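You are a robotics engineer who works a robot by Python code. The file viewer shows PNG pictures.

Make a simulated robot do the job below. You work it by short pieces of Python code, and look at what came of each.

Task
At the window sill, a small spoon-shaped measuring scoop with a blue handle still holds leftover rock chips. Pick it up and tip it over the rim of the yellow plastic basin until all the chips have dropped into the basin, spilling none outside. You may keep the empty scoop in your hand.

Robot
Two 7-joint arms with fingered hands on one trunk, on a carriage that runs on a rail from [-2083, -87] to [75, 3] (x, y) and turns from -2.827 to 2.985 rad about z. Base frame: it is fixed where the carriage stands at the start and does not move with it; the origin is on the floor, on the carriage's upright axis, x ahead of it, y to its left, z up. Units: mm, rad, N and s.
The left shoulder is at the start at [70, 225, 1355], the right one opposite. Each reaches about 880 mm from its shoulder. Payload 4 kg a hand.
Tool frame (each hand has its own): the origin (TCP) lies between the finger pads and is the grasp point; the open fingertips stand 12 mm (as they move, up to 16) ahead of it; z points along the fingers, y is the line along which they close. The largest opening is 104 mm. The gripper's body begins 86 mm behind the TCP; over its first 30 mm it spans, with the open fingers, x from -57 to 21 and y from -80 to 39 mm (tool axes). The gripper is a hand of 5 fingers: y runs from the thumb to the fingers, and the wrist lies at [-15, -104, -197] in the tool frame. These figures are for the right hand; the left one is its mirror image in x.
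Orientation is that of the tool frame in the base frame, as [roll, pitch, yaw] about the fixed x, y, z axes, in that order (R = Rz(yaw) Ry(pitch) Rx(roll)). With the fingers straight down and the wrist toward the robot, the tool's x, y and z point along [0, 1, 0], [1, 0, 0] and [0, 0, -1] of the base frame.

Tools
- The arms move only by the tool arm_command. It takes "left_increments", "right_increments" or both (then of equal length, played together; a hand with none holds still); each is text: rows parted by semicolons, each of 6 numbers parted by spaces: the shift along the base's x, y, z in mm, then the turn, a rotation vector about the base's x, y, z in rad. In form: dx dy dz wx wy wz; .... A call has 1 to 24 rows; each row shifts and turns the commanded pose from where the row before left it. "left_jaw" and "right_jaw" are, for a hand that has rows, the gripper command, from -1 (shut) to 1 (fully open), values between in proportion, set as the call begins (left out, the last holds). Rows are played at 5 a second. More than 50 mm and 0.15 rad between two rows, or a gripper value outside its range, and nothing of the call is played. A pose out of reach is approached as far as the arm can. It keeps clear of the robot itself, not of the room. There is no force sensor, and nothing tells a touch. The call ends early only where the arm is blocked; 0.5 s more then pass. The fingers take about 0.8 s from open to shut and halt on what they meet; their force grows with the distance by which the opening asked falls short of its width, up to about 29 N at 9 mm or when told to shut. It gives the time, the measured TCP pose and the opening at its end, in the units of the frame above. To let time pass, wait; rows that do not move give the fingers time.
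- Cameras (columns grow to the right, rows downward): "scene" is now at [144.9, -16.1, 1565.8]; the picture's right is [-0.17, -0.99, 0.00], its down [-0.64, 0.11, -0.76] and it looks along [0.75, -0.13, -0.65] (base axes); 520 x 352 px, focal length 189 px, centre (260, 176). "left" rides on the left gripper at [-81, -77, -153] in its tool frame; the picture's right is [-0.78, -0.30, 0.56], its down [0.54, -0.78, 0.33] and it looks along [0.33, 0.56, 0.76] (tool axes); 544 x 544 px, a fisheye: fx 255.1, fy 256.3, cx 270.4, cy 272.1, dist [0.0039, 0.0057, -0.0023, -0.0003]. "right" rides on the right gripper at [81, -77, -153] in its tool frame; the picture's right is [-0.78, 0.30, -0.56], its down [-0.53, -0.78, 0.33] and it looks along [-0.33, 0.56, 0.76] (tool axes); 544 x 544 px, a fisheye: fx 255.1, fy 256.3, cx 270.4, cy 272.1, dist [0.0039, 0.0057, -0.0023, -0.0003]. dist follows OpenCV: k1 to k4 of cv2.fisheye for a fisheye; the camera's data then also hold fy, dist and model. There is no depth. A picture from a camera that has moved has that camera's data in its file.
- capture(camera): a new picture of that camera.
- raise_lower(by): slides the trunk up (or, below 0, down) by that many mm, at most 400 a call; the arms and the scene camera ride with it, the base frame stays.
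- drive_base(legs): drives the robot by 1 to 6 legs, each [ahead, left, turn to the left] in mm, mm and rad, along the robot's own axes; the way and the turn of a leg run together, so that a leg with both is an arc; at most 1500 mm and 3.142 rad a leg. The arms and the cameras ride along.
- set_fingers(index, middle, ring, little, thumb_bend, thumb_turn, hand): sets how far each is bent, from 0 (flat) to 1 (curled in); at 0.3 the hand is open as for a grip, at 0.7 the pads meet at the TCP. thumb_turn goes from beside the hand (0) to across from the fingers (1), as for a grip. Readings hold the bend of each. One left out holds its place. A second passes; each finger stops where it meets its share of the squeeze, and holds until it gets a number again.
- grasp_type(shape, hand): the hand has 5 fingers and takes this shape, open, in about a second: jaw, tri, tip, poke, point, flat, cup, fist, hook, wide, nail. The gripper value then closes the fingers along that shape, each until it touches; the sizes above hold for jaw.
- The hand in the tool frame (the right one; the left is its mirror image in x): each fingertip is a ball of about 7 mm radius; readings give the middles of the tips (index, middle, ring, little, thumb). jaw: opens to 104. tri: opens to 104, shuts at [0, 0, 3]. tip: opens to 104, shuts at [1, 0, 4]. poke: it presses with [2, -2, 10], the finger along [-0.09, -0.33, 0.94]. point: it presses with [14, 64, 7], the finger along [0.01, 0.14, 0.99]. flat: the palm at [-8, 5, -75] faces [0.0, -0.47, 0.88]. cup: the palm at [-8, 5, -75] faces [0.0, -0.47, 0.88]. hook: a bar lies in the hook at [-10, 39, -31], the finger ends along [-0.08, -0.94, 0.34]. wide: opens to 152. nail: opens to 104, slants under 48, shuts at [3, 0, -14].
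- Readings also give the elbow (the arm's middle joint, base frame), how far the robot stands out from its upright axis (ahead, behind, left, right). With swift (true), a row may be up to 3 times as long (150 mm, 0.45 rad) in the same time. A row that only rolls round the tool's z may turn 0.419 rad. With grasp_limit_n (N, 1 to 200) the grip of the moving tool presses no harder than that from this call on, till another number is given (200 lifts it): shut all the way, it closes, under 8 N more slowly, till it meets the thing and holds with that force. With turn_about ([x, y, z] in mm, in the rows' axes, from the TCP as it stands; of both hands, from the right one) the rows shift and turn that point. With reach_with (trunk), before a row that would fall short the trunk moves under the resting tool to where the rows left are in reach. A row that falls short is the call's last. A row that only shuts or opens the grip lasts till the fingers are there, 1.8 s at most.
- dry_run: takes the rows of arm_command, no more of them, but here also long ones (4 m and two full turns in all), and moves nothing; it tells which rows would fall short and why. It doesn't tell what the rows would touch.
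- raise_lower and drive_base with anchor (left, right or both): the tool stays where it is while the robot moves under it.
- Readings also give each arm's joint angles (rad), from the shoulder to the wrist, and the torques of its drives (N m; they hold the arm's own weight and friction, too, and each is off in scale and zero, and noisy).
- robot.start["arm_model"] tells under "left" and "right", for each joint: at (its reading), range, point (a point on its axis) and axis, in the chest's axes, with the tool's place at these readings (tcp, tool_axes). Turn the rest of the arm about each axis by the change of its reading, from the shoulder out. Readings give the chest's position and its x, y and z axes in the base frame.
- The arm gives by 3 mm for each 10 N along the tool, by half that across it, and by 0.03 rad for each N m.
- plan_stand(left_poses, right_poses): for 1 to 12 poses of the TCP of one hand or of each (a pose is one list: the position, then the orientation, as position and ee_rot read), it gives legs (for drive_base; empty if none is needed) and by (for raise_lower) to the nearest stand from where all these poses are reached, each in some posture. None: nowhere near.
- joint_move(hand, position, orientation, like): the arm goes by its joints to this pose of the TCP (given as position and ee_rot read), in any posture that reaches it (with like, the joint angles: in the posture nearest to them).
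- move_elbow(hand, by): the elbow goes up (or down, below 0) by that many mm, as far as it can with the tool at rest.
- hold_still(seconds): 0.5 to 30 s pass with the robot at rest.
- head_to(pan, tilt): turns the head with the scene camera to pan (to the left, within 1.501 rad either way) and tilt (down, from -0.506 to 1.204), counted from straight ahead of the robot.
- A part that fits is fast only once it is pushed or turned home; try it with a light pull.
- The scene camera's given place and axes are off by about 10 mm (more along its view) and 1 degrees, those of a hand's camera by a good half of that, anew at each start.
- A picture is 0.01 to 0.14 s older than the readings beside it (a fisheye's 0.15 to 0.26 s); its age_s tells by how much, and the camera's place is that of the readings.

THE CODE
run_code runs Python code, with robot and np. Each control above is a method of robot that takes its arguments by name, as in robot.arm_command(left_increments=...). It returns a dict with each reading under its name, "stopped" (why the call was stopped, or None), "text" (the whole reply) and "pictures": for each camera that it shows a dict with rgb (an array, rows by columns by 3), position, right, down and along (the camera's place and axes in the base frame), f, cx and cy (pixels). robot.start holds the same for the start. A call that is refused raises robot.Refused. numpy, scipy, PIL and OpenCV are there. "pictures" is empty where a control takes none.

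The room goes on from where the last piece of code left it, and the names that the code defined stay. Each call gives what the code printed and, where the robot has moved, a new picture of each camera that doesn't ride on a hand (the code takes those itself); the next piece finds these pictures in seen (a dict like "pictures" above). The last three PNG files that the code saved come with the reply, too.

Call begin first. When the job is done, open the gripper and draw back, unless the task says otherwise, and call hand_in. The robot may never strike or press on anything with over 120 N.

Request:
begin()

```text
The code runs in /workdir/runs/start0.
clock: 0.0
left_position: [581.6, 279.7, 1376.6]
left_ee_rot: [3.141, 0.001, 1.572]
left_grip_width: 103.5
left_shape: jaw
left_bend: [0.3, 0.3, 0.3, 0.3, 0.3, 0.97]
left_fingertips: [[-6.9, 58.0, 3.6], [11.2, 58.9, 4.1], [28.1, 59.7, -0.4], [42.7, 57.4, -18.6], [-0.6, -58.5, 1.7]]
left_joint angles: [1.63, 0.88, -0.962, 1.691, 1.225, -1.74, 0.67]
left_joint torques: [15.49, -0.39, 9.53, -0.31, -0.43, 0.97, -0.18]
left_elbow: [300.6, 479.0, 1379.0]
right_position: [501.8, -137.1, 1349.5]
right_ee_rot: [-3.141, 0.001, 1.571]
right_grip_width: 103.7
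right_shape: jaw
right_bend: [0.3, 0.3, 0.3, 0.3, 0.3, 0.97]
right_fingertips: [[6.2, 57.6, 2.8], [-11.3, 59.4, 4.1], [-28.1, 59.6, 0.5], [-43.0, 57.2, -18.7], [0.0, -59.5, 1.6]]
right_joint angles: [1.904, 0.754, -1.333, 2.012, -1.768, 1.684, -1.922]
right_joint torques: [13.64, -1.86, 6.27, -2.72, -0.62, -0.22, -0.06]
right_elbow: [313.7, -443.0, 1446.0]
trunk travel left (down, up): [-850.0, 90.0]
robot x, y, heading: [1.1, 0.5, -0.004]
stands out: [658.0, 2309.0, 556.0, 514.0]
chest position: [0.5, -0.0, 1355.3]
chest axes: [[1.0, 0.0, 0.0], [0.0, 1.0, 0.0], [0.0, 0.0, 1.0]]
head pan, tilt: [-0.168, 0.705]
at 0 s; pictures: scene
```

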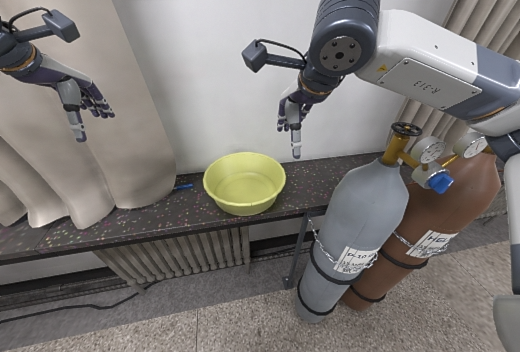

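```python
from PIL import Image
import json
print(robot.start.keys())
print(robot.start['arm_model'])
def save(p,name,scale=1,crop=None):
    im=Image.fromarray(np.asarray(p['rgb']).astype(np.uint8))
    if crop: im=im.crop(crop)
    if scale!=1: im=im.resize((int(im.width*scale),int(im.height*scale)),Image.LANCZOS)
    im.save(name)
P={}
for c in ['scene','left','right']:
    r=robot.capture(camera=c)
    P[c]=r['pictures'][c]
    print(c,{k:v for k,v in P[c].items() if k!='rgb'})
save(P['scene'],'s.png',5,(130,120,330,240))
save(P['left'],'l.png',2)
save(P['right'],'r.png',2)
```

```text
dict_keys(['stopped', 'text', 'clock', 'left_position', 'left_ee_rot', 'left_grip_width', 'left_shape', 'left_bend', 'left_fingertips', 'left_joint angles', 'left_joint torques', 'left_elbow', 'right_position', 'right_ee_rot', 'right_grip_width', 'right_shape', 'right_bend', 'right_fingertips', 'right_joint angles', 'right_joint torques', 'right_elbow', 'trunk travel left (down, up)', 'robot x, y, heading', 'stands out', 'chest position', 'chest axes', 'head pan, tilt', 'pictures', 'arm_model'])
{'left': {'at': [1.62979, 0.88017, -0.9608, 1.6914, 1.22487, -1.74044, 0.67038], 'range': [[-1.15192, 2.96706], [-0.40143, 2.56563], [-2.56563, 2.56563], [0.03491, 2.51327], [-2.86234, 2.86234], [-2.00713, 2.00713], [-3.00197, 3.00197]], 'point': [[70.0, 155.0, 0.0], [70.0, 225.0, 0.0], [134.8, 303.6, 3.8], [298.1, 476.7, 25.0], [365.0, 428.1, 88.6], [477.3, 295.2, 219.2], [510.4, 295.2, 175.3]], 'axis': [[0.0, -1.0, 0.0], [-0.059, 0.0, 0.9983], [-0.6358, -0.7709, -0.0376], [0.4892, -0.3649, -0.7922], [-0.5162, 0.611, -0.6002], [-0.4955, -0.7846, -0.3726], [-0.6014, 0.0004, 0.799]], 'slides': [False, False, False, False, False, False, False], 'tcp': [581.7, 280.0, 22.0], 'tool_axes': [[-0.001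, 1.0, -0.0013], [1.0, 0.001, -0.0005], [-0.0005, -0.0013, -1.0]]}, 'right': {'at': [1.9045, 0.75363, -1.33378, 2.01167, -1.76802, 1.68354, -1.92091], 'range': [[-1.15192, 2.96706], [-0.40143, 2.56563], [-2.56563, 2.56563], [0.03491, 2.51327], [-2.86234, 2.86234], [-2.00713, 2.00713], [-3.00197, 3.00197]], 'point': [[70.0, -155.0, 0.0], [70.0, -225.0, 0.0], [140.2, -294.8, 24.4], [315.2, -443.5, 90.0], [353.4, -354.3, 128.4], [397.9, -151.3, 192.7], [431.1, -151.2, 148.8]], 'axis': [[0.0, -1.0, 0.0], [0.3277, 0.0, -0.9448], [0.6889, -0.6843, 0.2389], [-0.4703, -0.1712, 0.8657], [0.2048, 0.9331, 0.2958], [-0.7497, 0.3438, -0.5655], [0.6023, 0.0003, -0.7983]], 'slides': [False, False, False, False, False, False, False], 'tcp': [502.5, -136.2, -4.4], 'tool_axes': [[0.0004, 1.0, 0.0007], [1.0, -0.0004, 0.0006], [0.0006, 0.0007, -1.0]]}}
scene {'position': array([ 144.9,  -16.1, 1565.8]), 'right': array([-0.1671, -0.9859,  0.    ]), 'down': array([-0.6395,  0.1084, -0.7611]), 'along': array([ 0.7504, -0.1272, -0.6487]), 'f': 188.8, 'cx': 260.0, 'cy': 176.0, 'age_s': 0.087}
left {'position': array([ 506. ,  199.8, 1528.9]), 'right': array([-0.2948, -0.7773, -0.5557]), 'down': array([-0.7785,  0.5327, -0.3322]), 'along': array([ 0.5542,  0.3347, -0.7621]), 'f': 255.1, 'cx': 270.4, 'cy': 272.1, 'fy': 256.3, 'dist': array([ 0.0039,  0.0057, -0.0023, -0.0003]), 'model': 'fisheye', 'age_s': 0.23}
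right {'position': array([ 426.2,  -54. , 1503.3]), 'right': array([ 0.295 , -0.7773,  0.5556]), 'down': array([-0.7774, -0.5334, -0.3336]), 'along': array([ 0.5557, -0.3335, -0.7616]), 'f': 255.1, 'cx': 270.4, 'cy': 272.1, 'fy': 256.3, 'dist': array([ 0.0039,  0.0057, -0.0023, -0.0003]), 'model': 'fisheye', 'age_s': 0.232}
at 0 s; pictures: s.png, l.png, r.png
```

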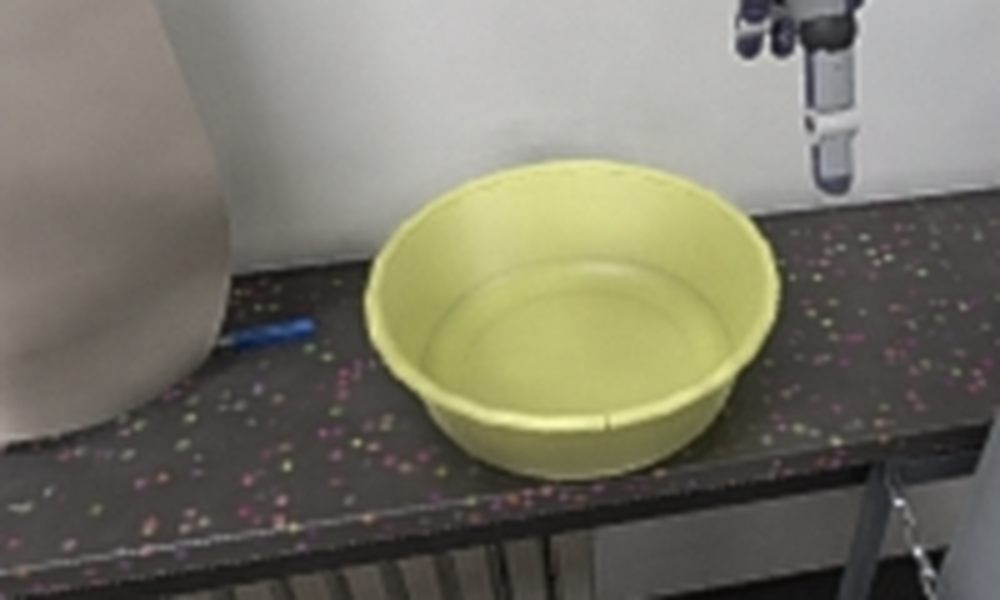

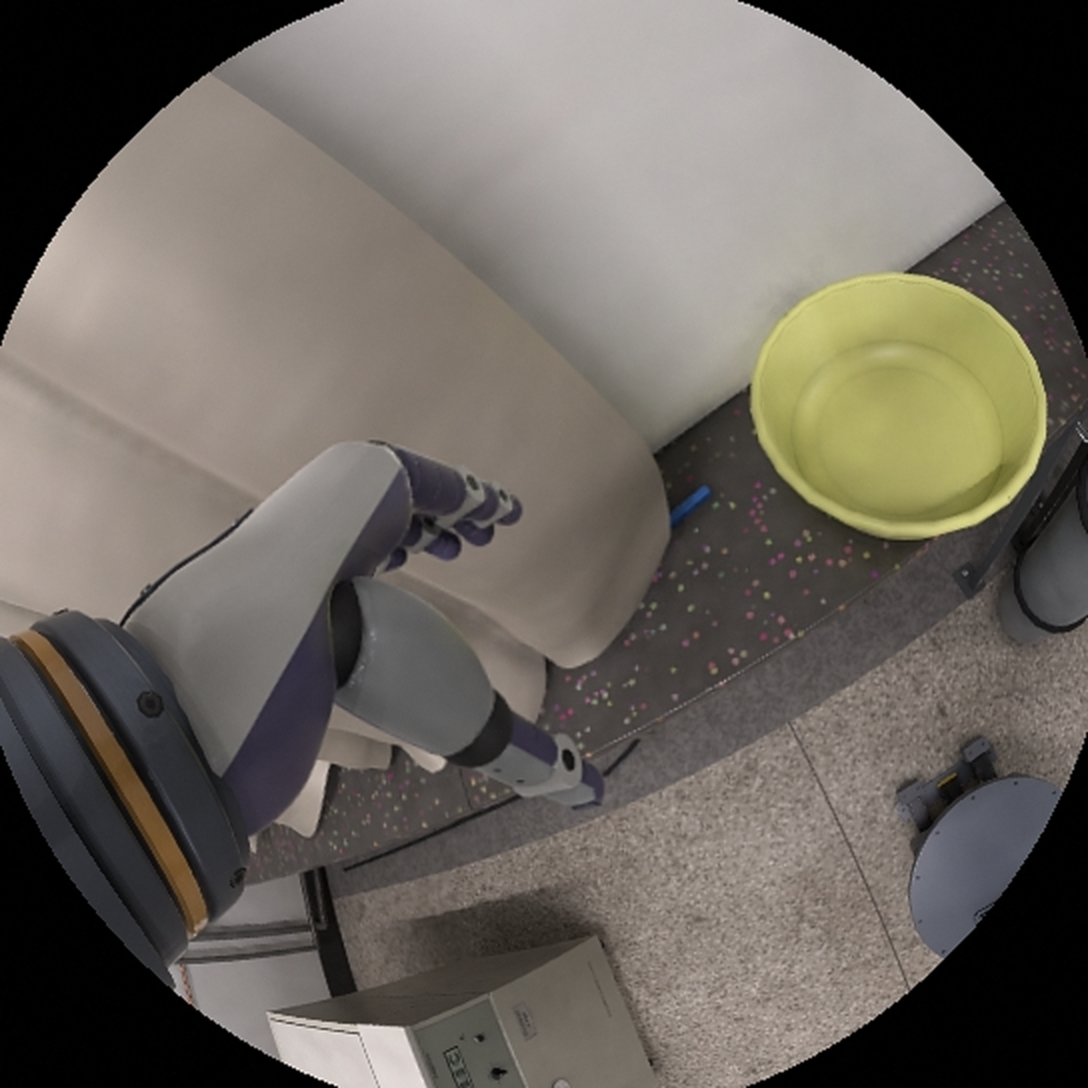

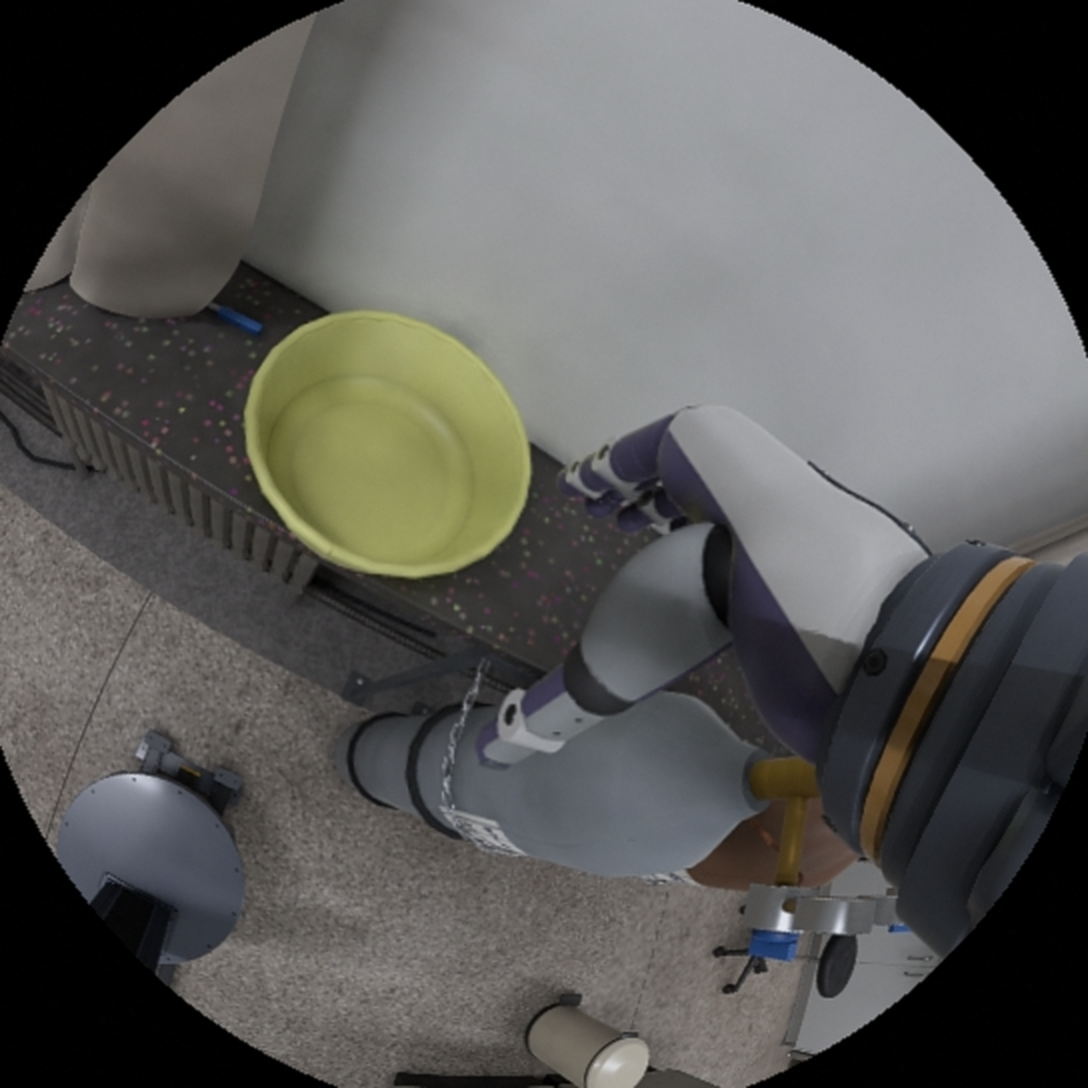

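```python
import cv2
from scipy.spatial.transform import Rotation as Rot
np.set_printoptions(precision=3,suppress=True)
def ray(p,u,v):
    if p.get('model')=='fisheye':
        x=(u-p['cx'])/p['f']; y=(v-p['cy'])/p['fy']
        td=np.hypot(x,y); k=p['dist']; t=td
        for _ in range(20):
            t=td/(1+k[0]*t**2+k[1]*t**4+k[2]*t**6+k[3]*t**8)
        s=np.sin(t)/max(td,1e-9)
        d=np.array([x*s,y*s,np.cos(t)])
    else:
        d=np.array([(u-p['cx'])/p['f'],(v-p['cy'])/p['f'],1.]); d/=np.linalg.norm(d)
    w=d[0]*np.array(p['right'])+d[1]*np.array(p['down'])+d[2]*np.array(p['along'])
    return np.array(p['position'],float),w/np.linalg.norm(w)
def proj(p,X):
    X=np.atleast_2d(np.array(X,float))-np.array(p['position'])
    c=np.stack([X@np.array(p['right']),X@np.array(p['down']),X@np.array(p['along'])],1)
    if p.get('model')=='fisheye':
        r=np.hypot(c[:,0],c[:,1]); t=np.arctan2(r,c[:,2]); k=p['dist']
        td=t*(1+k[0]*t**2+k[1]*t**4+k[2]*t**6+k[3]*t**8)
        return np.stack([p['cx']+p['f']*td*c[:,0]/r,p['cy']+p['fy']*td*c[:,1]/r],1)
    return np.stack([p['cx']+p['f']*c[:,0]/c[:,2],p['cy']+p['f']*c[:,1]/c[:,2]],1)
def tri(obs):
    A=np.zeros((3,3));b=np.zeros(3);rs=[]
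    for p,u,v in obs:
        o,d=ray(p,u,v);M=np.eye(3)-np.outer(d,d);A+=M;b+=M@o;rs.append((o,M))
    X=np.linalg.solve(A,b)
    return X,[round(float(np.linalg.norm(M@(X-o))),1) for o,M in rs]
def onz(p,u,v,z):
    o,d=ray(p,u,v); return o+d*(z-o[2])/d[2]
S,L,R_=P['scene'],P['left'],P['right']
print(tri([(S,130+315/5-.5,120+325/5-.5),(L,709/2-.5,490/2-.5),(R_,262/2-.5,329/2-.5)]))
X,_=tri([(S,130+315/5-.5,120+325/5-.5),(L,709/2-.5,490/2-.5),(R_,262/2-.5,329/2-.5)])
z=X[2]
print('handle front', onz(S,130+233/5-.5,120+338/5-.5,z), onz(R_,218/2-.5,311/2-.5,z))
for z0 in [z-8]:
    print('wall', onz(S,130+240/5,120+273/5,z0), onz(S,130+990/5,120+190/5,z0), onz(L,660/2,450/2,z0),onz(L,1000/2,203/2,z0),onz(R_,245/2,260/2,z0),onz(R_,570/2,465/2,z0))
    print('edge', onz(S,130,120+572/5,z0), onz(S,130+990/5,120+425/5,z0), onz(L,600/2,750/2,z0),onz(R_,10/2,348/2,z0),onz(R_,500/2,650/2,z0))
    print('curtain',[onz(R_,u/2,v/2,z0) for u,v in [(72,285),(100,308),(150,317),(190,315),(212,302)]])
    print('curtain',[onz(L,u/2,v/2,z0) for u,v in [(570,667),(610,645),(650,585),(670,535)]])
# basin rim fit
from scipy.optimize import least_squares
rimL=[(752,405),(790,315),(885,273),(985,305),(1046,410),(1010,495),(910,540),(800,497)]
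rimR=[(245,420),(280,340),(365,310),(460,350),(530,460),(495,545),(410,578),(300,535)]
rimS=[(365,295),(430,200),(575,158),(720,200),(781,285),(720,380),(570,432),(420,392)]
def res(q):
    out=[]
    for p,pts in [(L,[(u/2-.5,v/2-.5) for u,v in rimL]),(R_,[(u/2-.5,v/2-.5) for u,v in rimR]),(S,[(130+u/5-.5,120+v/5-.5) for u,v in rimS])]:
        for u,v in pts:
            X=onz(p,u,v,q[2]); out.append(np.hypot(X[0]-q[0],X[1]-q[1])-q[3])
    return out
o=least_squares(res,[700,-50,1000,150]);print(o.x,np.array(o.fun))
```

```text
(array([860.167, 201.57 , 941.786]), [7.0, 7.5, 6.9])
handle front [853.153 269.423 941.786] [851.204 276.44  941.786]
wall [958.404 278.939 933.786] [ 968.938 -556.503  933.786] [956.556 233.228 933.786] [ 981.078 -535.661  933.786] [966.171 324.164 933.786] [1009.525 -302.172  933.786]
edge [622.165 402.215 933.786] [ 633.59  -400.49   933.786] [619.914 485.068 933.786] [623.207 479.095 933.786] [ 665.652 -302.282  933.786]
curtain [array([752.153, 493.953, 933.786]), array([749.772, 420.308, 933.786]), array([784.4  , 347.278, 933.786]), array([824.282, 304.49 , 933.786]), array([863.88 , 297.773, 933.786])]
curtain [array([741.574, 484.885, 933.786]), array([740.903, 419.32 , 933.786]), array([785.203, 336.188, 933.786]), array([831.535, 281.686, 933.786])]
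[ 775.465  -44.414 1042.633  174.131] [ -2.638 -11.72   -5.939  -6.531   0.87    1.188   9.866   5.55   -5.182
   3.792  11.215  -0.125   2.668  -8.575  -9.275  -9.851  -7.239  -1.483
   7.249   4.332  13.448   6.921   5.431  -3.972]
at 0 s; pictures: none, as the robot has not moved
```

```python
print('neck',tri([(S,389,160),(R_,752/2,778/2)]))
print('blue knob',tri([(S,441,183),(R_,773/2,945/2)]))
X,_=tri([(S,389,160),(R_,752/2,778/2)])
o,d=ray(S,405,128); t=((X-o)[:2]@d[:2])/(d[:2]@d[:2]); print('valve top',o+t*d)
print(robot.plan_stand(left_poses=[[860,220,945,3.141,0,1.571],[775,-100,1120,3.141,0,1.571]]))
print(robot.plan_stand(right_poses=[[860,220,945,3.141,0,1.571],[775,-100,1120,3.141,0,1.571]]))
print(robot.dry_run(left_increments="100 -130 -150 0 0 0")['text'])
save(S,'s.png',2.5)
```

```text
neck (array([ 554.833, -493.127, 1211.955]), [8.0, 8.0])
blue knob (array([ 394.486, -486.566, 1266.668]), [0.9, 0.9])
valve top [ 555.126 -492.874 1327.815]
{'stopped': None, 'text': 'legs: [[74.9, 3.1, 0.0], [0.0, 0.0, -0.524]]\nby: -100.0', 'legs': [[74.9, 3.1, 0.0], [0.0, 0.0, -0.524]], 'by': -100.0, 'pictures': {}}
{'stopped': None, 'text': 'legs: [[74.9, 3.1, 0.0], [0.0, 0.0, 1.047]]\nby: -100.0', 'legs': [[74.9, 3.1, 0.0], [0.0, 0.0, 1.047]], 'by': -100.0, 'pictures': {}}
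every row is in reach
left fingertips at the last pose, as now bent (base frame): [[740.0, 144.0, 1224.0], [741.0, 161.0, 1223.0], [742.0, 178.0, 1227.0], [739.0, 193.0, 1246.0], [623.0, 150.0, 1225.0]]
at 0 s; pictures: scene, s.png
```

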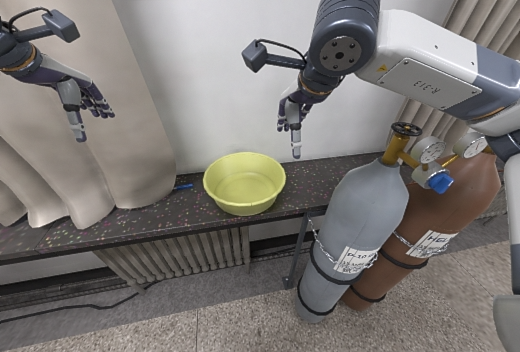

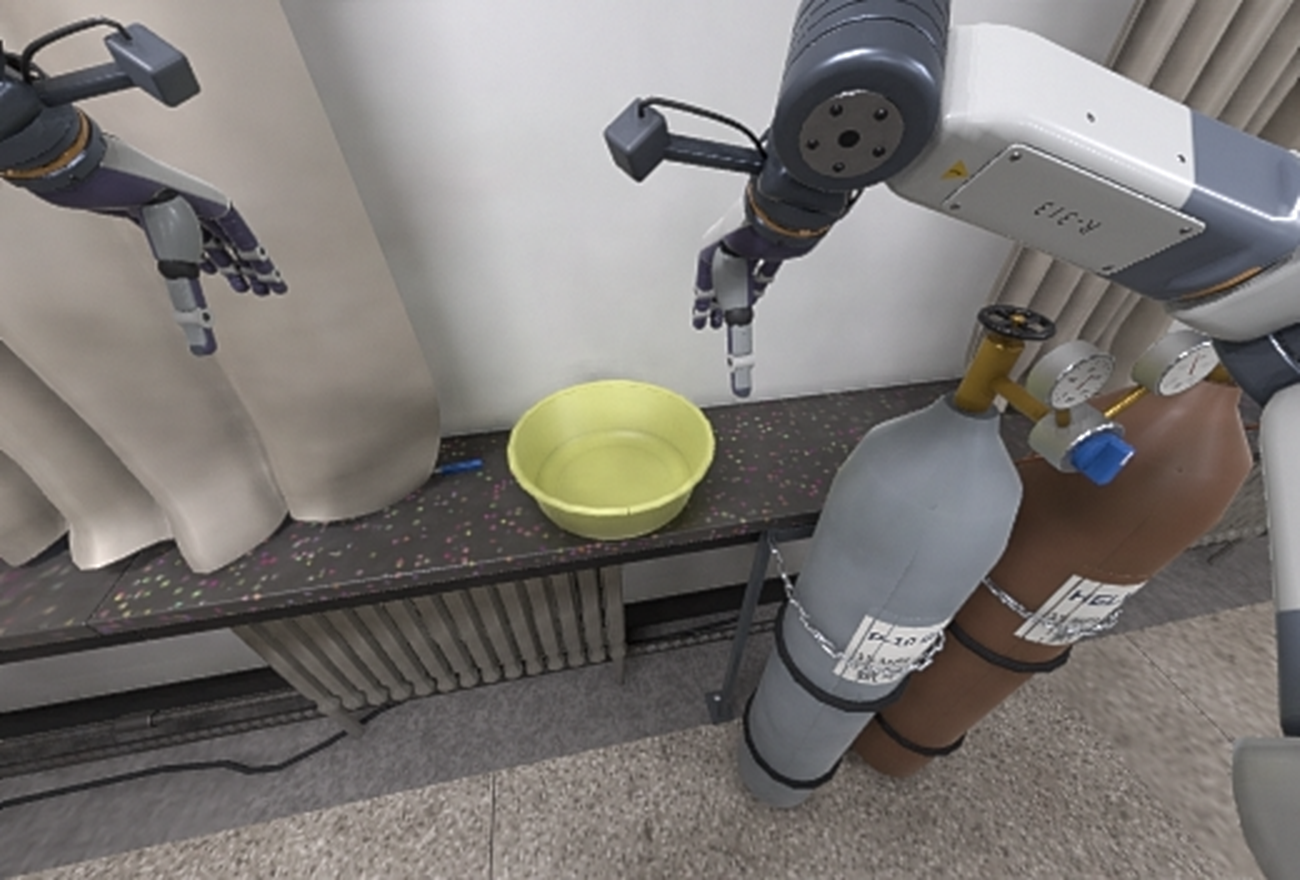

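```python
AM=robot.start['arm_model']
def fk(hand,q,full=False):
    m=AM[hand]; Rm=np.eye(3); t=np.zeros(3); pts=[]
    for i in range(7):
        a=np.array(m['axis'][i]); a/=np.linalg.norm(a); p=np.array(m['point'][i])
        pts.append(Rm@p+t)
        Ri=Rot.from_rotvec(a*(q[i]-m['at'][i])).as_matrix()
        t=t+Rm@(p-Ri@p); Rm=Rm@Ri
    T=np.array(m['tool_axes']).T
    pos=Rm@np.array(m['tcp'])+t
    return (pos,Rm@T,np.array(pts)) if full else (pos,Rm@T)
def ik(hand,pos,Rt,q0,w=0.01,elbow=None,we=0.02):
    rg=np.array(AM[hand]['range']); q0=np.clip(q0,rg[:,0]+.03,rg[:,1]-.03)
    def f(q):
        p,Rm,pts=fk(hand,q,True)
        r=[(p-pos),200*Rot.from_matrix(Rm@Rt.T).as_rotvec(),w*(q-q0)]
        if elbow is not None: r.append(we*(pts[3]-elbow))
        return np.concatenate(r)
    o=least_squares(f,q0,bounds=(rg[:,0]+.02,rg[:,1]-.02))
    return o.x,np.linalg.norm(o.fun[:6])
def RM(e): return Rot.from_euler('xyz',e).as_matrix()
def EU(Rm): return Rot.from_matrix(Rm).as_euler('xyz')
print(fk('right',AM['right']['at'],True))
print(fk('right',[0,0,0,0.04,0,0,0],True))
print(fk('left',[0,0,0,0.04,0,0,0],True))
ims=[]
for pan,tilt in [(-1.2,0.8),(1.1,0.7),(0.25,0.5)]:
    robot.head_to(pan=pan,tilt=tilt)
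    p=robot.capture(camera='scene')['pictures']['scene']; ims.append(p)
for i,p in enumerate(ims): save(p,f'h{i}.png',2)
```

```text
(array([ 502.5, -136.2,   -4.4]), array([[ 0.   ,  1.   ,  0.001],
       [ 1.   , -0.   ,  0.001],
       [ 0.001,  0.001, -1.   ]]), array([[  70. , -155. ,    0. ],
       [  70. , -225. ,    0. ],
       [ 140.2, -294.8,   24.4],
       [ 315.2, -443.5,   90. ],
       [ 353.4, -354.3,  128.4],
       [ 397.9, -151.3,  192.7],
       [ 431.1, -151.2,  148.8]]))
(array([  56.346, -210.173, -882.035]), array([[-0.   ,  0.822, -0.569],
       [ 1.   , -0.   , -0.   ],
       [-0.   , -0.569, -0.822]]), array([[  70.   , -155.   ,    0.   ],
       [  70.   , -225.   ,    0.   ],
       [  70.065, -225.043, -101.958],
       [  90.066, -225.004, -339.95 ],
       [  74.121, -225.018, -443.081],
       [  82.859, -225.107, -660.446],
       [  84.968, -225.082, -715.446]]))
(array([  56.538,  210.065, -882.082]), array([[ 0.   ,  0.822, -0.569],
       [ 1.   , -0.   ,  0.   ],
       [-0.   , -0.569, -0.822]]), array([[  70.   ,  155.   ,    0.   ],
       [  70.   ,  225.   ,    0.   ],
       [  69.974,  225.033, -101.938],
       [  90.019,  225.12 , -340.01 ],
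       [  74.211,  225.049, -443.125],
       [  82.933,  225.091, -660.505],
       [  85.152,  225.137, -715.44 ]]))
at 6 s; pictures: scene, h0.png, h1.png, h2.png
```

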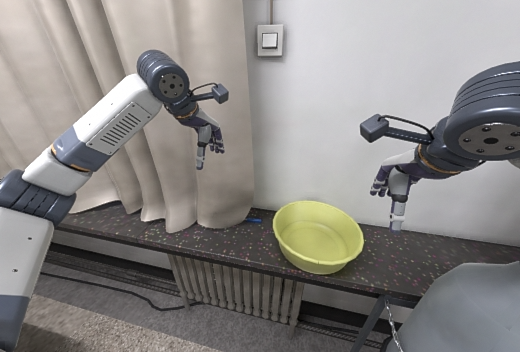

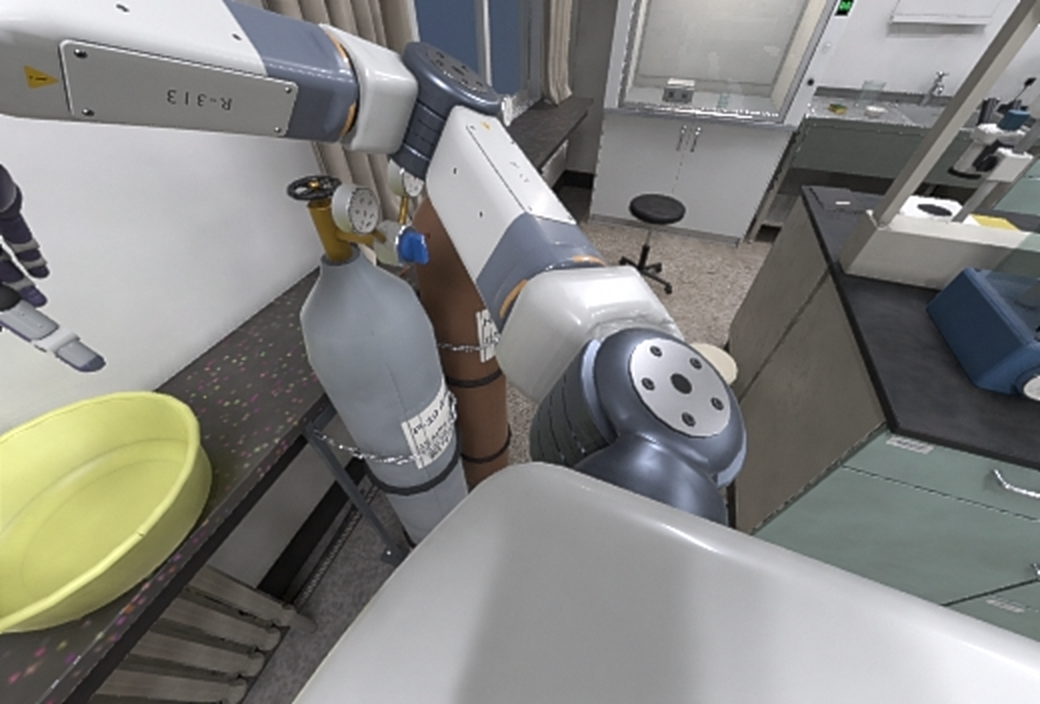

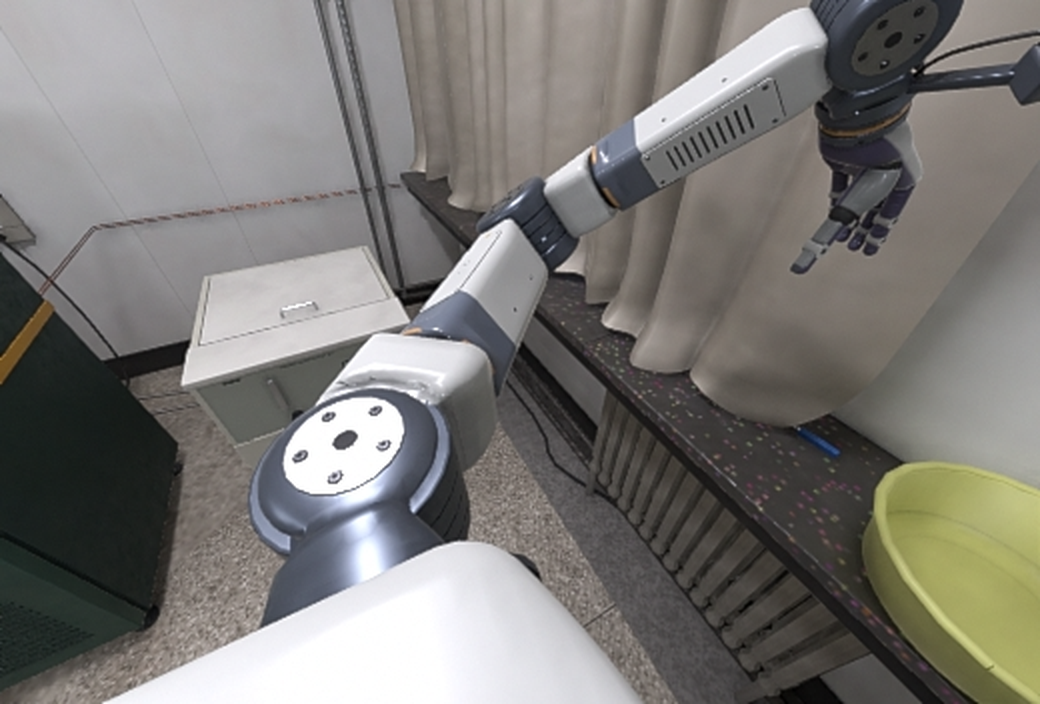

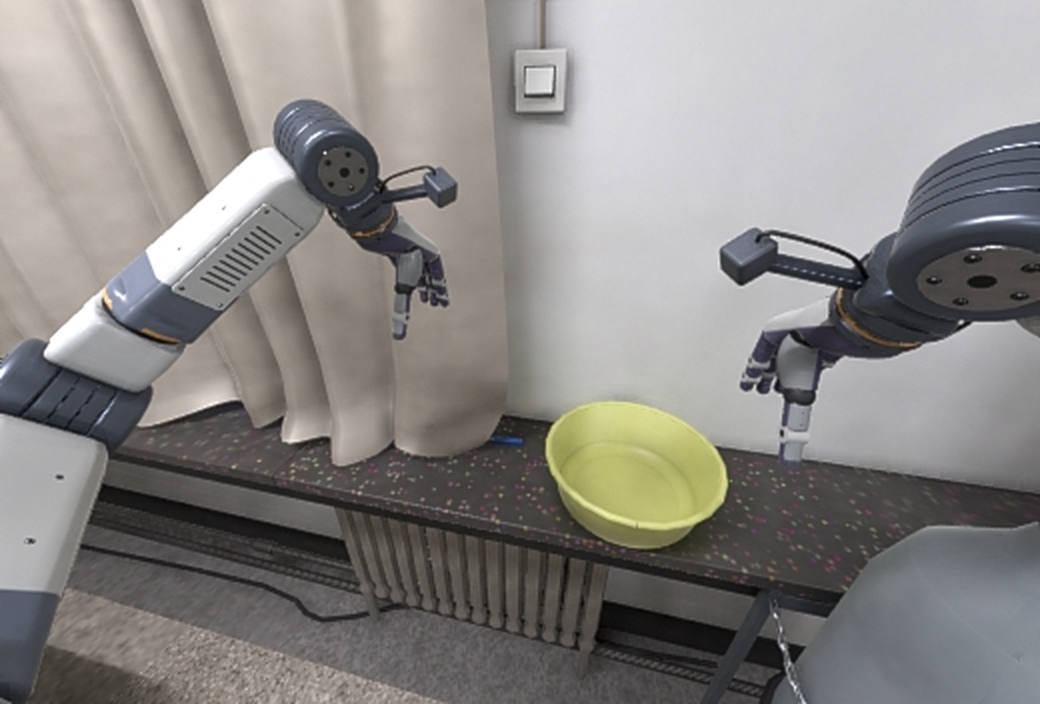

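```python
robot.head_to(pan=0.0,tilt=0.7)
r=robot.drive_base(legs=[[-200,0,0]]); print(r['text'])
for q in [[0.3,0.15,-0.5,2.0,0,0,0],[0.1,0.15,0.5,2.2,0,0,0],[0.1,0.15,-0.5,2.2,0,0,0],[0.1,0.15,-0.4,2.2,-1.5,0.5,0],[0.1,0.15,-0.4,2.2,-1.5,0.5,-1.5]]:
    p,Rm,pts=fk('right',q,True); print(q,p,'elb',pts[3],'wr',pts[5],'x',Rm[:,0],'flange',Rm@[0,.6,.8])
```

```text
clock: 9.2
left_position: [379.5, 271.7, 1376.8]
left_ee_rot: [3.141, 0.001, 1.572]
left_grip_width: 103.5
left_shape: jaw
left_bend: [0.3, 0.3, 0.3, 0.3, 0.3, 0.97]
left_fingertips: [[-6.9, 58.0, 3.6], [11.2, 58.9, 4.1], [28.1, 59.7, -0.4], [42.7, 57.4, -18.6], [-0.6, -58.5, 1.7]]
left_joint angles: [1.63, 0.88, -0.96, 1.691, 1.225, -1.74, 0.67]
left_joint torques: [15.18, 0.22, 9.56, -0.48, -0.46, 0.99, -0.14]
left_elbow: [97.8, 468.9, 1380.0]
right_position: [301.3, -144.9, 1349.8]
right_ee_rot: [3.14, 0.001, 1.571]
right_grip_width: 103.7
right_shape: jaw
right_bend: [0.3, 0.3, 0.3, 0.3, 0.3, 0.97]
right_fingertips: [[6.2, 57.6, 2.8], [-11.3, 59.4, 4.1], [-28.1, 59.6, 0.5], [-43.0, 57.2, -18.7], [0.0, -59.5, 1.6]]
right_joint angles: [1.904, 0.754, -1.333, 2.012, -1.768, 1.684, -1.92]
right_joint torques: [13.64, -1.83, 5.75, -1.97, -0.68, -0.3, -0.04]
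right_elbow: [112.8, -451.7, 1446.3]
trunk travel left (down, up): [-850.0, 90.0]
robot x, y, heading: [-199.2, -11.7, -0.001]
stands out: [658.0, 2107.0, 556.0, 514.0]
chest position: [-202.3, -9.3, 1355.4]
chest axes: [[1.0, 0.0, 0.0], [0.0, 1.0, 0.0001], [0.0, -0.0001, 1.0]]
head pan, tilt: [0.0, 0.7]
[0.3, 0.15, -0.5, 2.0, 0, 0, 0] [571.451  16.473 -58.264] elb [ 186.567 -266.344 -317.286] wr [ 410.249 -107.36  -151.573] x [-0.419  0.868 -0.267] flange [0.661 0.493 0.565]
[0.1, 0.15, 0.5, 2.2, 0, 0, 0] [ 507.828 -454.069   10.882] elb [ 120.971 -285.28  -331.266] wr [ 338.174 -387.837 -118.958] x [ 0.49   0.868 -0.083] flange [ 0.643 -0.296  0.706]
[0.1, 0.15, -0.5, 2.2, 0, 0, 0] [500.59    9.942 -60.35 ] elb [ 121.209 -266.344 -334.119] wr [ 342.354 -112.463 -160.38 ] x [-0.464  0.868 -0.178] flange [0.655 0.472 0.59 ]
[0.1, 0.15, -0.4, 2.2, -1.5, 0.5, 0] [476.853  15.466 -48.34 ] elb [ 122.051 -268.119 -333.765] wr [ 354.46  -138.255 -155.191] x [ 0.595  0.17  -0.786] flange [0.405 0.781 0.475]
[0.1, 0.15, -0.4, 2.2, -1.5, 0.5, -1.5] [435.226  17.854 -16.888] elb [ 122.051 -268.119 -333.765] wr [ 354.46  -138.255 -155.191] x [ 0.736 -0.586  0.34 ] flange [0.402 0.782 0.476]
at 9 s; pictures: scene
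```

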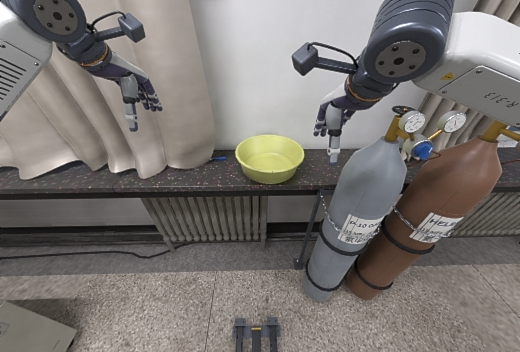

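```python
def R_from_flange(f,xh):
    f=np.array(f,float);f/=np.linalg.norm(f)
    x=np.array(xh,float);x-=f*(x@f);x/=np.linalg.norm(x)
    w=np.cross(f,x)  # = 0.8*y-0.6*z
    y=0.6*f+0.8*w; z=0.8*f-0.6*w
    return np.stack([x,y,z],1)
Rr=R_from_flange([0.75,0.6,0.0],[0,0,1])
print(Rr,np.linalg.det(Rr))
wr=np.array([300,-190,-150.])
pos=wr-Rr@np.array([-15,-104,-197.])
for q0 in [[0.1,0.15,-0.4,2.2,-1.5,0.5,-1.5],[0.1,0.15,-0.4,2.2,0,0.5,1.5],[0.1,0.15,-0.4,2.2,0,-0.5,-1.5],[0.1,0.15,-0.4,2.2,-2.5,0.5,0]]:
    q,e=ik('right',pos,Rr,np.array(q0),elbow=np.array([60,-300,-330.]))
    p,Rm,pts=fk('right',q,True); print(q,e,p,'elb',pts[3],'wr',pts[5])
```

```text
[[ 0.     0.968  0.25 ]
 [ 0.    -0.25   0.968]
 [ 1.     0.     0.   ]] 0.9999999999999999
[-0.089  0.239 -0.26   2.402 -2.528  0.694 -1.844] 0.000131890692512973 [ 449.927  -25.237 -135.   ] elb [  59.742 -300.493 -331.909] wr [ 299.5   -190.054 -150.008]
[-0.089  0.239 -0.26   2.403  0.613 -0.695  1.298] 3.306279124501081e-05 [ 449.927  -25.237 -135.   ] elb [  59.891 -300.453 -331.922] wr [ 299.57  -190.142 -149.832]
[ 1.016  1.006 -1.599  2.401 -0.685 -0.765 -2.982] 0.38857060568543217 [ 449.939  -25.285 -135.132] elb [ 238.647 -501.55  -105.086] wr [ 299.552 -190.094 -150.408]
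[-0.089  0.239 -0.26   2.402 -2.528  0.694 -1.844] 0.00013195331617929903 [ 449.927  -25.237 -135.   ] elb [  59.742 -300.495 -331.908] wr [ 299.5   -190.054 -150.008]
at 9 s; pictures: none, as the robot has not moved
```

```python
qR=np.array([-0.089,0.239,-0.26,2.402,-2.528,0.694,-1.844])
q0=np.array(r['right_joint angles'])
for s in np.linspace(0,1,6):
    p,Rm,pts=fk('right',q0+s*(qR-q0),True); print(p,pts[3],pts[5])
ch=np.array(r['chest position'])
r=robot.joint_move(hand='right',position=list(pos+ch),orientation=list(EU(Rr)),like=list(qR)); print(r['text'])
```

```text
[ 502.412 -136.291   -4.379] [ 315.161 -443.599   89.864] [ 397.816 -151.441  192.719]
[489.073 -36.084 -73.569] [ 351.262 -416.741   -9.632] [ 403.723 -125.212  112.949]
[ 455.964   39.713 -103.663] [ 342.343 -388.734 -122.421] [ 394.948 -118.625   42.022]
[ 435.789   70.759 -102.897] [ 284.894 -359.885 -227.142] [ 377.043 -129.956  -23.649]
[ 440.8     47.27  -103.796] [ 185.494 -330.421 -302.515] [ 347.704 -155.494  -88.372]
[ 450.065  -25.333 -134.846] [  59.839 -300.494 -331.912] [ 299.609 -190.111 -149.992]
solution.py:74: UserWarning: Gimbal lock detected. Setting third angle to zero since it is not possible to uniquely determine all angles.
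clock: 12.9
left_position: [379.7, 271.8, 1376.6]
left_ee_rot: [3.141, 0.001, 1.572]
left_grip_width: 103.5
left_shape: jaw
left_bend: [0.3, 0.3, 0.3, 0.3, 0.3, 0.97]
left_fingertips: [[-6.9, 58.0, 3.6], [11.2, 58.9, 4.1], [28.1, 59.7, -0.4], [42.7, 57.4, -18.6], [-0.6, -58.5, 1.7]]
left_joint angles: [1.623, 0.883, -0.962, 1.696, 1.223, -1.735, 0.672]
left_joint torques: [15.73, -0.26, 9.7, -0.35, -0.46, 0.93, -0.18]
left_elbow: [95.0, 469.0, 1381.4]
right_position: [247.1, -34.7, 1219.9]
right_ee_rot: [-0.24, -1.569, -1.582]
right_grip_width: 103.7
right_shape: jaw
right_bend: [0.3, 0.3, 0.3, 0.3, 0.3, 0.97]
right_fingertips: [[6.2, 57.6, 2.8], [-11.3, 59.4, 4.1], [-28.1, 59.6, 0.5], [-43.0, 57.2, -18.7], [0.0, -59.5, 1.6]]
right_joint angles: [1.161, 1.0, -1.768, 2.398, -0.738, -0.819, -2.882]
right_joint torques: [9.76, 1.78, 5.15, 3.71, -0.72, -0.31, -0.18]
right_elbow: [50.0, -511.3, 1273.7]
trunk travel left (down, up): [-850.0, 90.0]
robot x, y, heading: [-199.2, -11.7, -0.001]
stands out: [658.0, 2107.0, 557.0, 568.0]
chest position: [-201.4, -7.2, 1358.3]
chest axes: [[1.0, 0.0, 0.0], [0.0, 1.0, 0.0001], [0.0, -0.0001, 1.0]]
head pan, tilt: [0.0, 0.7]
at 13 s; pictures: scene
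```

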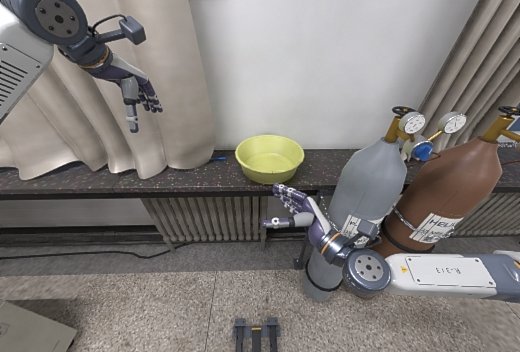

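```python
import warnings; warnings.filterwarnings('ignore')
def brief(r,h=None):
    print('stopped:',r.get('stopped'),'clock',r.get('clock'))
    for k in ([h] if h else ['left','right']):
        print(k,r[k+'_position'],r[k+'_ee_rot'],'w',r[k+'_grip_width'],'q',r[k+'_joint angles'],'elb',r[k+'_elbow'])
    print('chest',r['chest position'],r['robot x, y, heading'])
ch=np.array(r['chest position'])
Rr=R_from_flange([0.75,0.6,-0.1],[-0.3,0.5,1])
wr=np.array([350,-200,-170.])
pos=wr-Rr@np.array([-15,-104,-197.])
for q0 in [[0.1,0.15,-0.4,2.2,-2.5,0.5,-1.5],[0.1,0.15,-0.4,2.2,0,-0.5,1.5]]:
    q,e=ik('right',pos,Rr,np.array(q0),elbow=np.array([100,-340,-310.]))
    p,Rm,pts=fk('right',q,True); print(q,e,p,'elb',pts[3],'wr',pts[5])
r=robot.joint_move(hand='right',position=list(pos+ch),orientation=list(EU(Rr)),like=[float(x) for x in q]); brief(r)
```

```text
[ 0.044  0.37  -0.317  2.226 -2.514  0.65  -2.265] 0.0013808790295848899 [ 496.882  -34.068 -197.238] elb [ 103.145 -342.184 -318.021] wr [ 349.489 -200.06  -170.088]
[ 0.045  0.37  -0.317  2.226  0.627 -0.65   0.877] 0.0014527817563894836 [ 496.882  -34.068 -197.238] elb [ 103.267 -342.145 -318.022] wr [ 349.562 -200.121 -169.902]
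stopped: None clock 18.8
left [379.6, 271.9, 1376.7] [3.141, 0.001, 1.572] w 103.5 q [1.63, 0.88, -0.96, 1.691, 1.225, -1.74, 0.67] elb [98.0, 466.8, 1381.3]
right [295.5, -41.1, 1161.9] [2.424, -1.038, 2.067] w 103.7 q [0.431, 0.838, -0.864, 2.232, -0.068, -0.482, 1.976] elb [-18.5, -477.4, 1144.9]
chest [-201.7, -8.9, 1354.8] [-199.2, -11.7, -0.001]
at 19 s; pictures: scene
```

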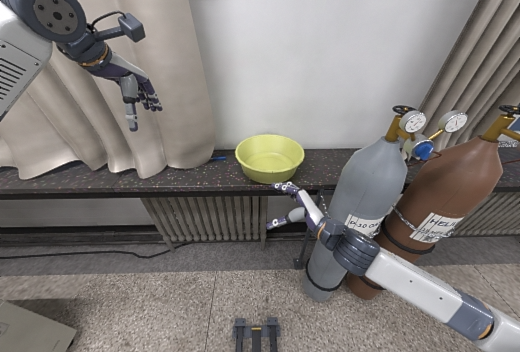

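```python
r=robot.move_elbow(hand='right',by=-120); brief(r)
```

```text
stopped: None clock 20.6
left [379.7, 271.9, 1376.8] [3.141, 0.001, 1.572] w 103.5 q [1.628, 0.881, -0.962, 1.693, 1.225, -1.74, 0.67] elb [98.0, 466.8, 1381.3]
right [295.6, -41.3, 1162.0] [2.428, -1.036, 2.061] w 103.7 q [0.019, 0.257, -0.244, 2.231, 0.684, -0.738, 0.733] elb [-105.4, -314.6, 1025.2]
chest [-201.7, -9.1, 1355.3] [-199.2, -11.7, -0.001]
at 21 s; pictures: scene
```

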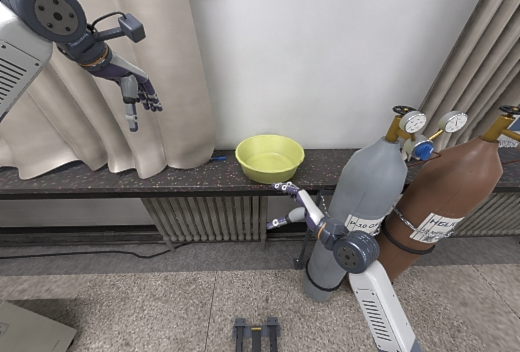

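```python
ST=r
def cur(h,r=None):
    r=r or ST
    return np.array(r[h+'_position'],float),RM(r[h+'_ee_rot'])
def rows_to(p0,R0,p1,R1,step=30,astep=0.1,n=None):
    dv=np.array(p1,float)-p0; w=Rot.from_matrix(R1@R0.T).as_rotvec()
    n=n or int(max(1,np.ceil(np.linalg.norm(dv)/step),np.ceil(np.linalg.norm(w)/astep)))
    return [np.r_[dv/n,w/n] for _ in range(n)]
def fmt(rows): return '; '.join(' '.join(f'{x:.4f}' for x in r) for r in rows)
def go(h,p1=None,R1=None,step=30,astep=0.1,dry=False,**kw):
    global ST
    p0,R0=cur(h)
    p1=p0 if p1 is None else p1; R1=R0 if R1 is None else R1
    rows=rows_to(p0,R0,p1,R1,step,astep)
    if dry:
        print(robot.dry_run(**{h+'_increments':fmt(rows[:24]) if len(rows)<=24 else fmt([np.sum(rows,0)])})['text']); return
    for i in range(0,len(rows),24):
        ST=robot.arm_command(**{h+'_increments':fmt(rows[i:i+24])},**kw)
        if ST['stopped']: print('STOPPED',ST['stopped']); break
    return ST
def cap(c):
    global ST
    r=robot.capture(camera=c); p=r['pictures'][c]
    if 'left_position' in r: ST=r
    p['state']={k:v for k,v in ST.items() if k not in('pictures','text')}
    return p
p0,R0=cur('right')
go('right',p0+[-20,-50,180],R_from_flange([0.75,0.6,-0.2],[0,0.2,1])); brief(ST)
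```

```text
stopped: None clock 22.4
left [379.9, 270.4, 1377.1] [3.141, 0.001, 1.572] w 103.5 q [1.628, 0.881, -0.962, 1.693, 1.223, -1.738, 0.67] elb [98.0, 466.8, 1381.3]
right [276.7, -90.3, 1342.5] [3.141, -1.32, 1.333] w 103.7 q [0.49, 0.213, -0.003, 2.452, 0.789, -1.501, 1.419] elb [40.4, -305.7, 1071.3]
chest [-201.4, -9.0, 1355.1] [-199.2, -11.7, -0.001]
at 22 s; pictures: scene
```

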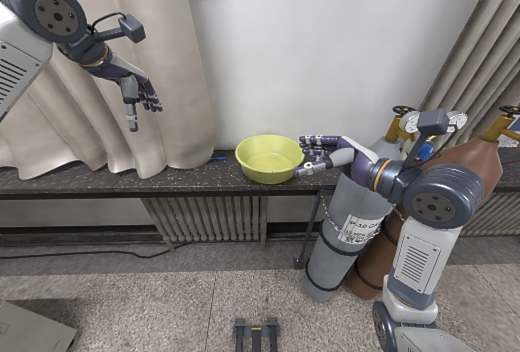

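```python
p0,R0=cur('left')
go('left',p0+[-10,-110,0]); brief(ST)
ST=robot.drive_base(legs=[[270,0,0]]); brief(ST)
L1=cap('left'); R1=cap('right'); save(L1,'l.png',2); save(R1,'r.png',2)
```

```text
stopped: None clock 23.8
left [372.0, 159.4, 1375.3] [3.141, -0.001, 1.572] w 103.6 q [1.688, 0.665, -1.045, 1.738, 1.189, -1.801, 0.922] elb [145.1, 410.5, 1398.2]
right [276.3, -90.1, 1342.3] [3.134, -1.32, 1.342] w 103.7 q [0.49, 0.213, -0.003, 2.45, 0.791, -1.499, 1.417] elb [46.1, -305.4, 1069.7]
chest [-202.2, -8.9, 1353.6] [-199.2, -11.7, -0.001]
stopped: None clock 26.2
left [643.4, 171.5, 1375.5] [-3.141, 0.001, 1.574] w 103.6 q [1.688, 0.665, -1.045, 1.738, 1.189, -1.801, 0.922] elb [408.8, 422.9, 1397.7]
right [546.4, -78.3, 1342.0] [-3.127, -1.319, 1.321] w 103.7 q [0.496, 0.213, -0.005, 2.452, 0.789, -1.508, 1.424] elb [316.4, -290.6, 1069.5]
chest [69.3, 2.9, 1355.8] [72.2, 4.6, 0.003]
at 26 s; pictures: scene, l.png, r.png
```

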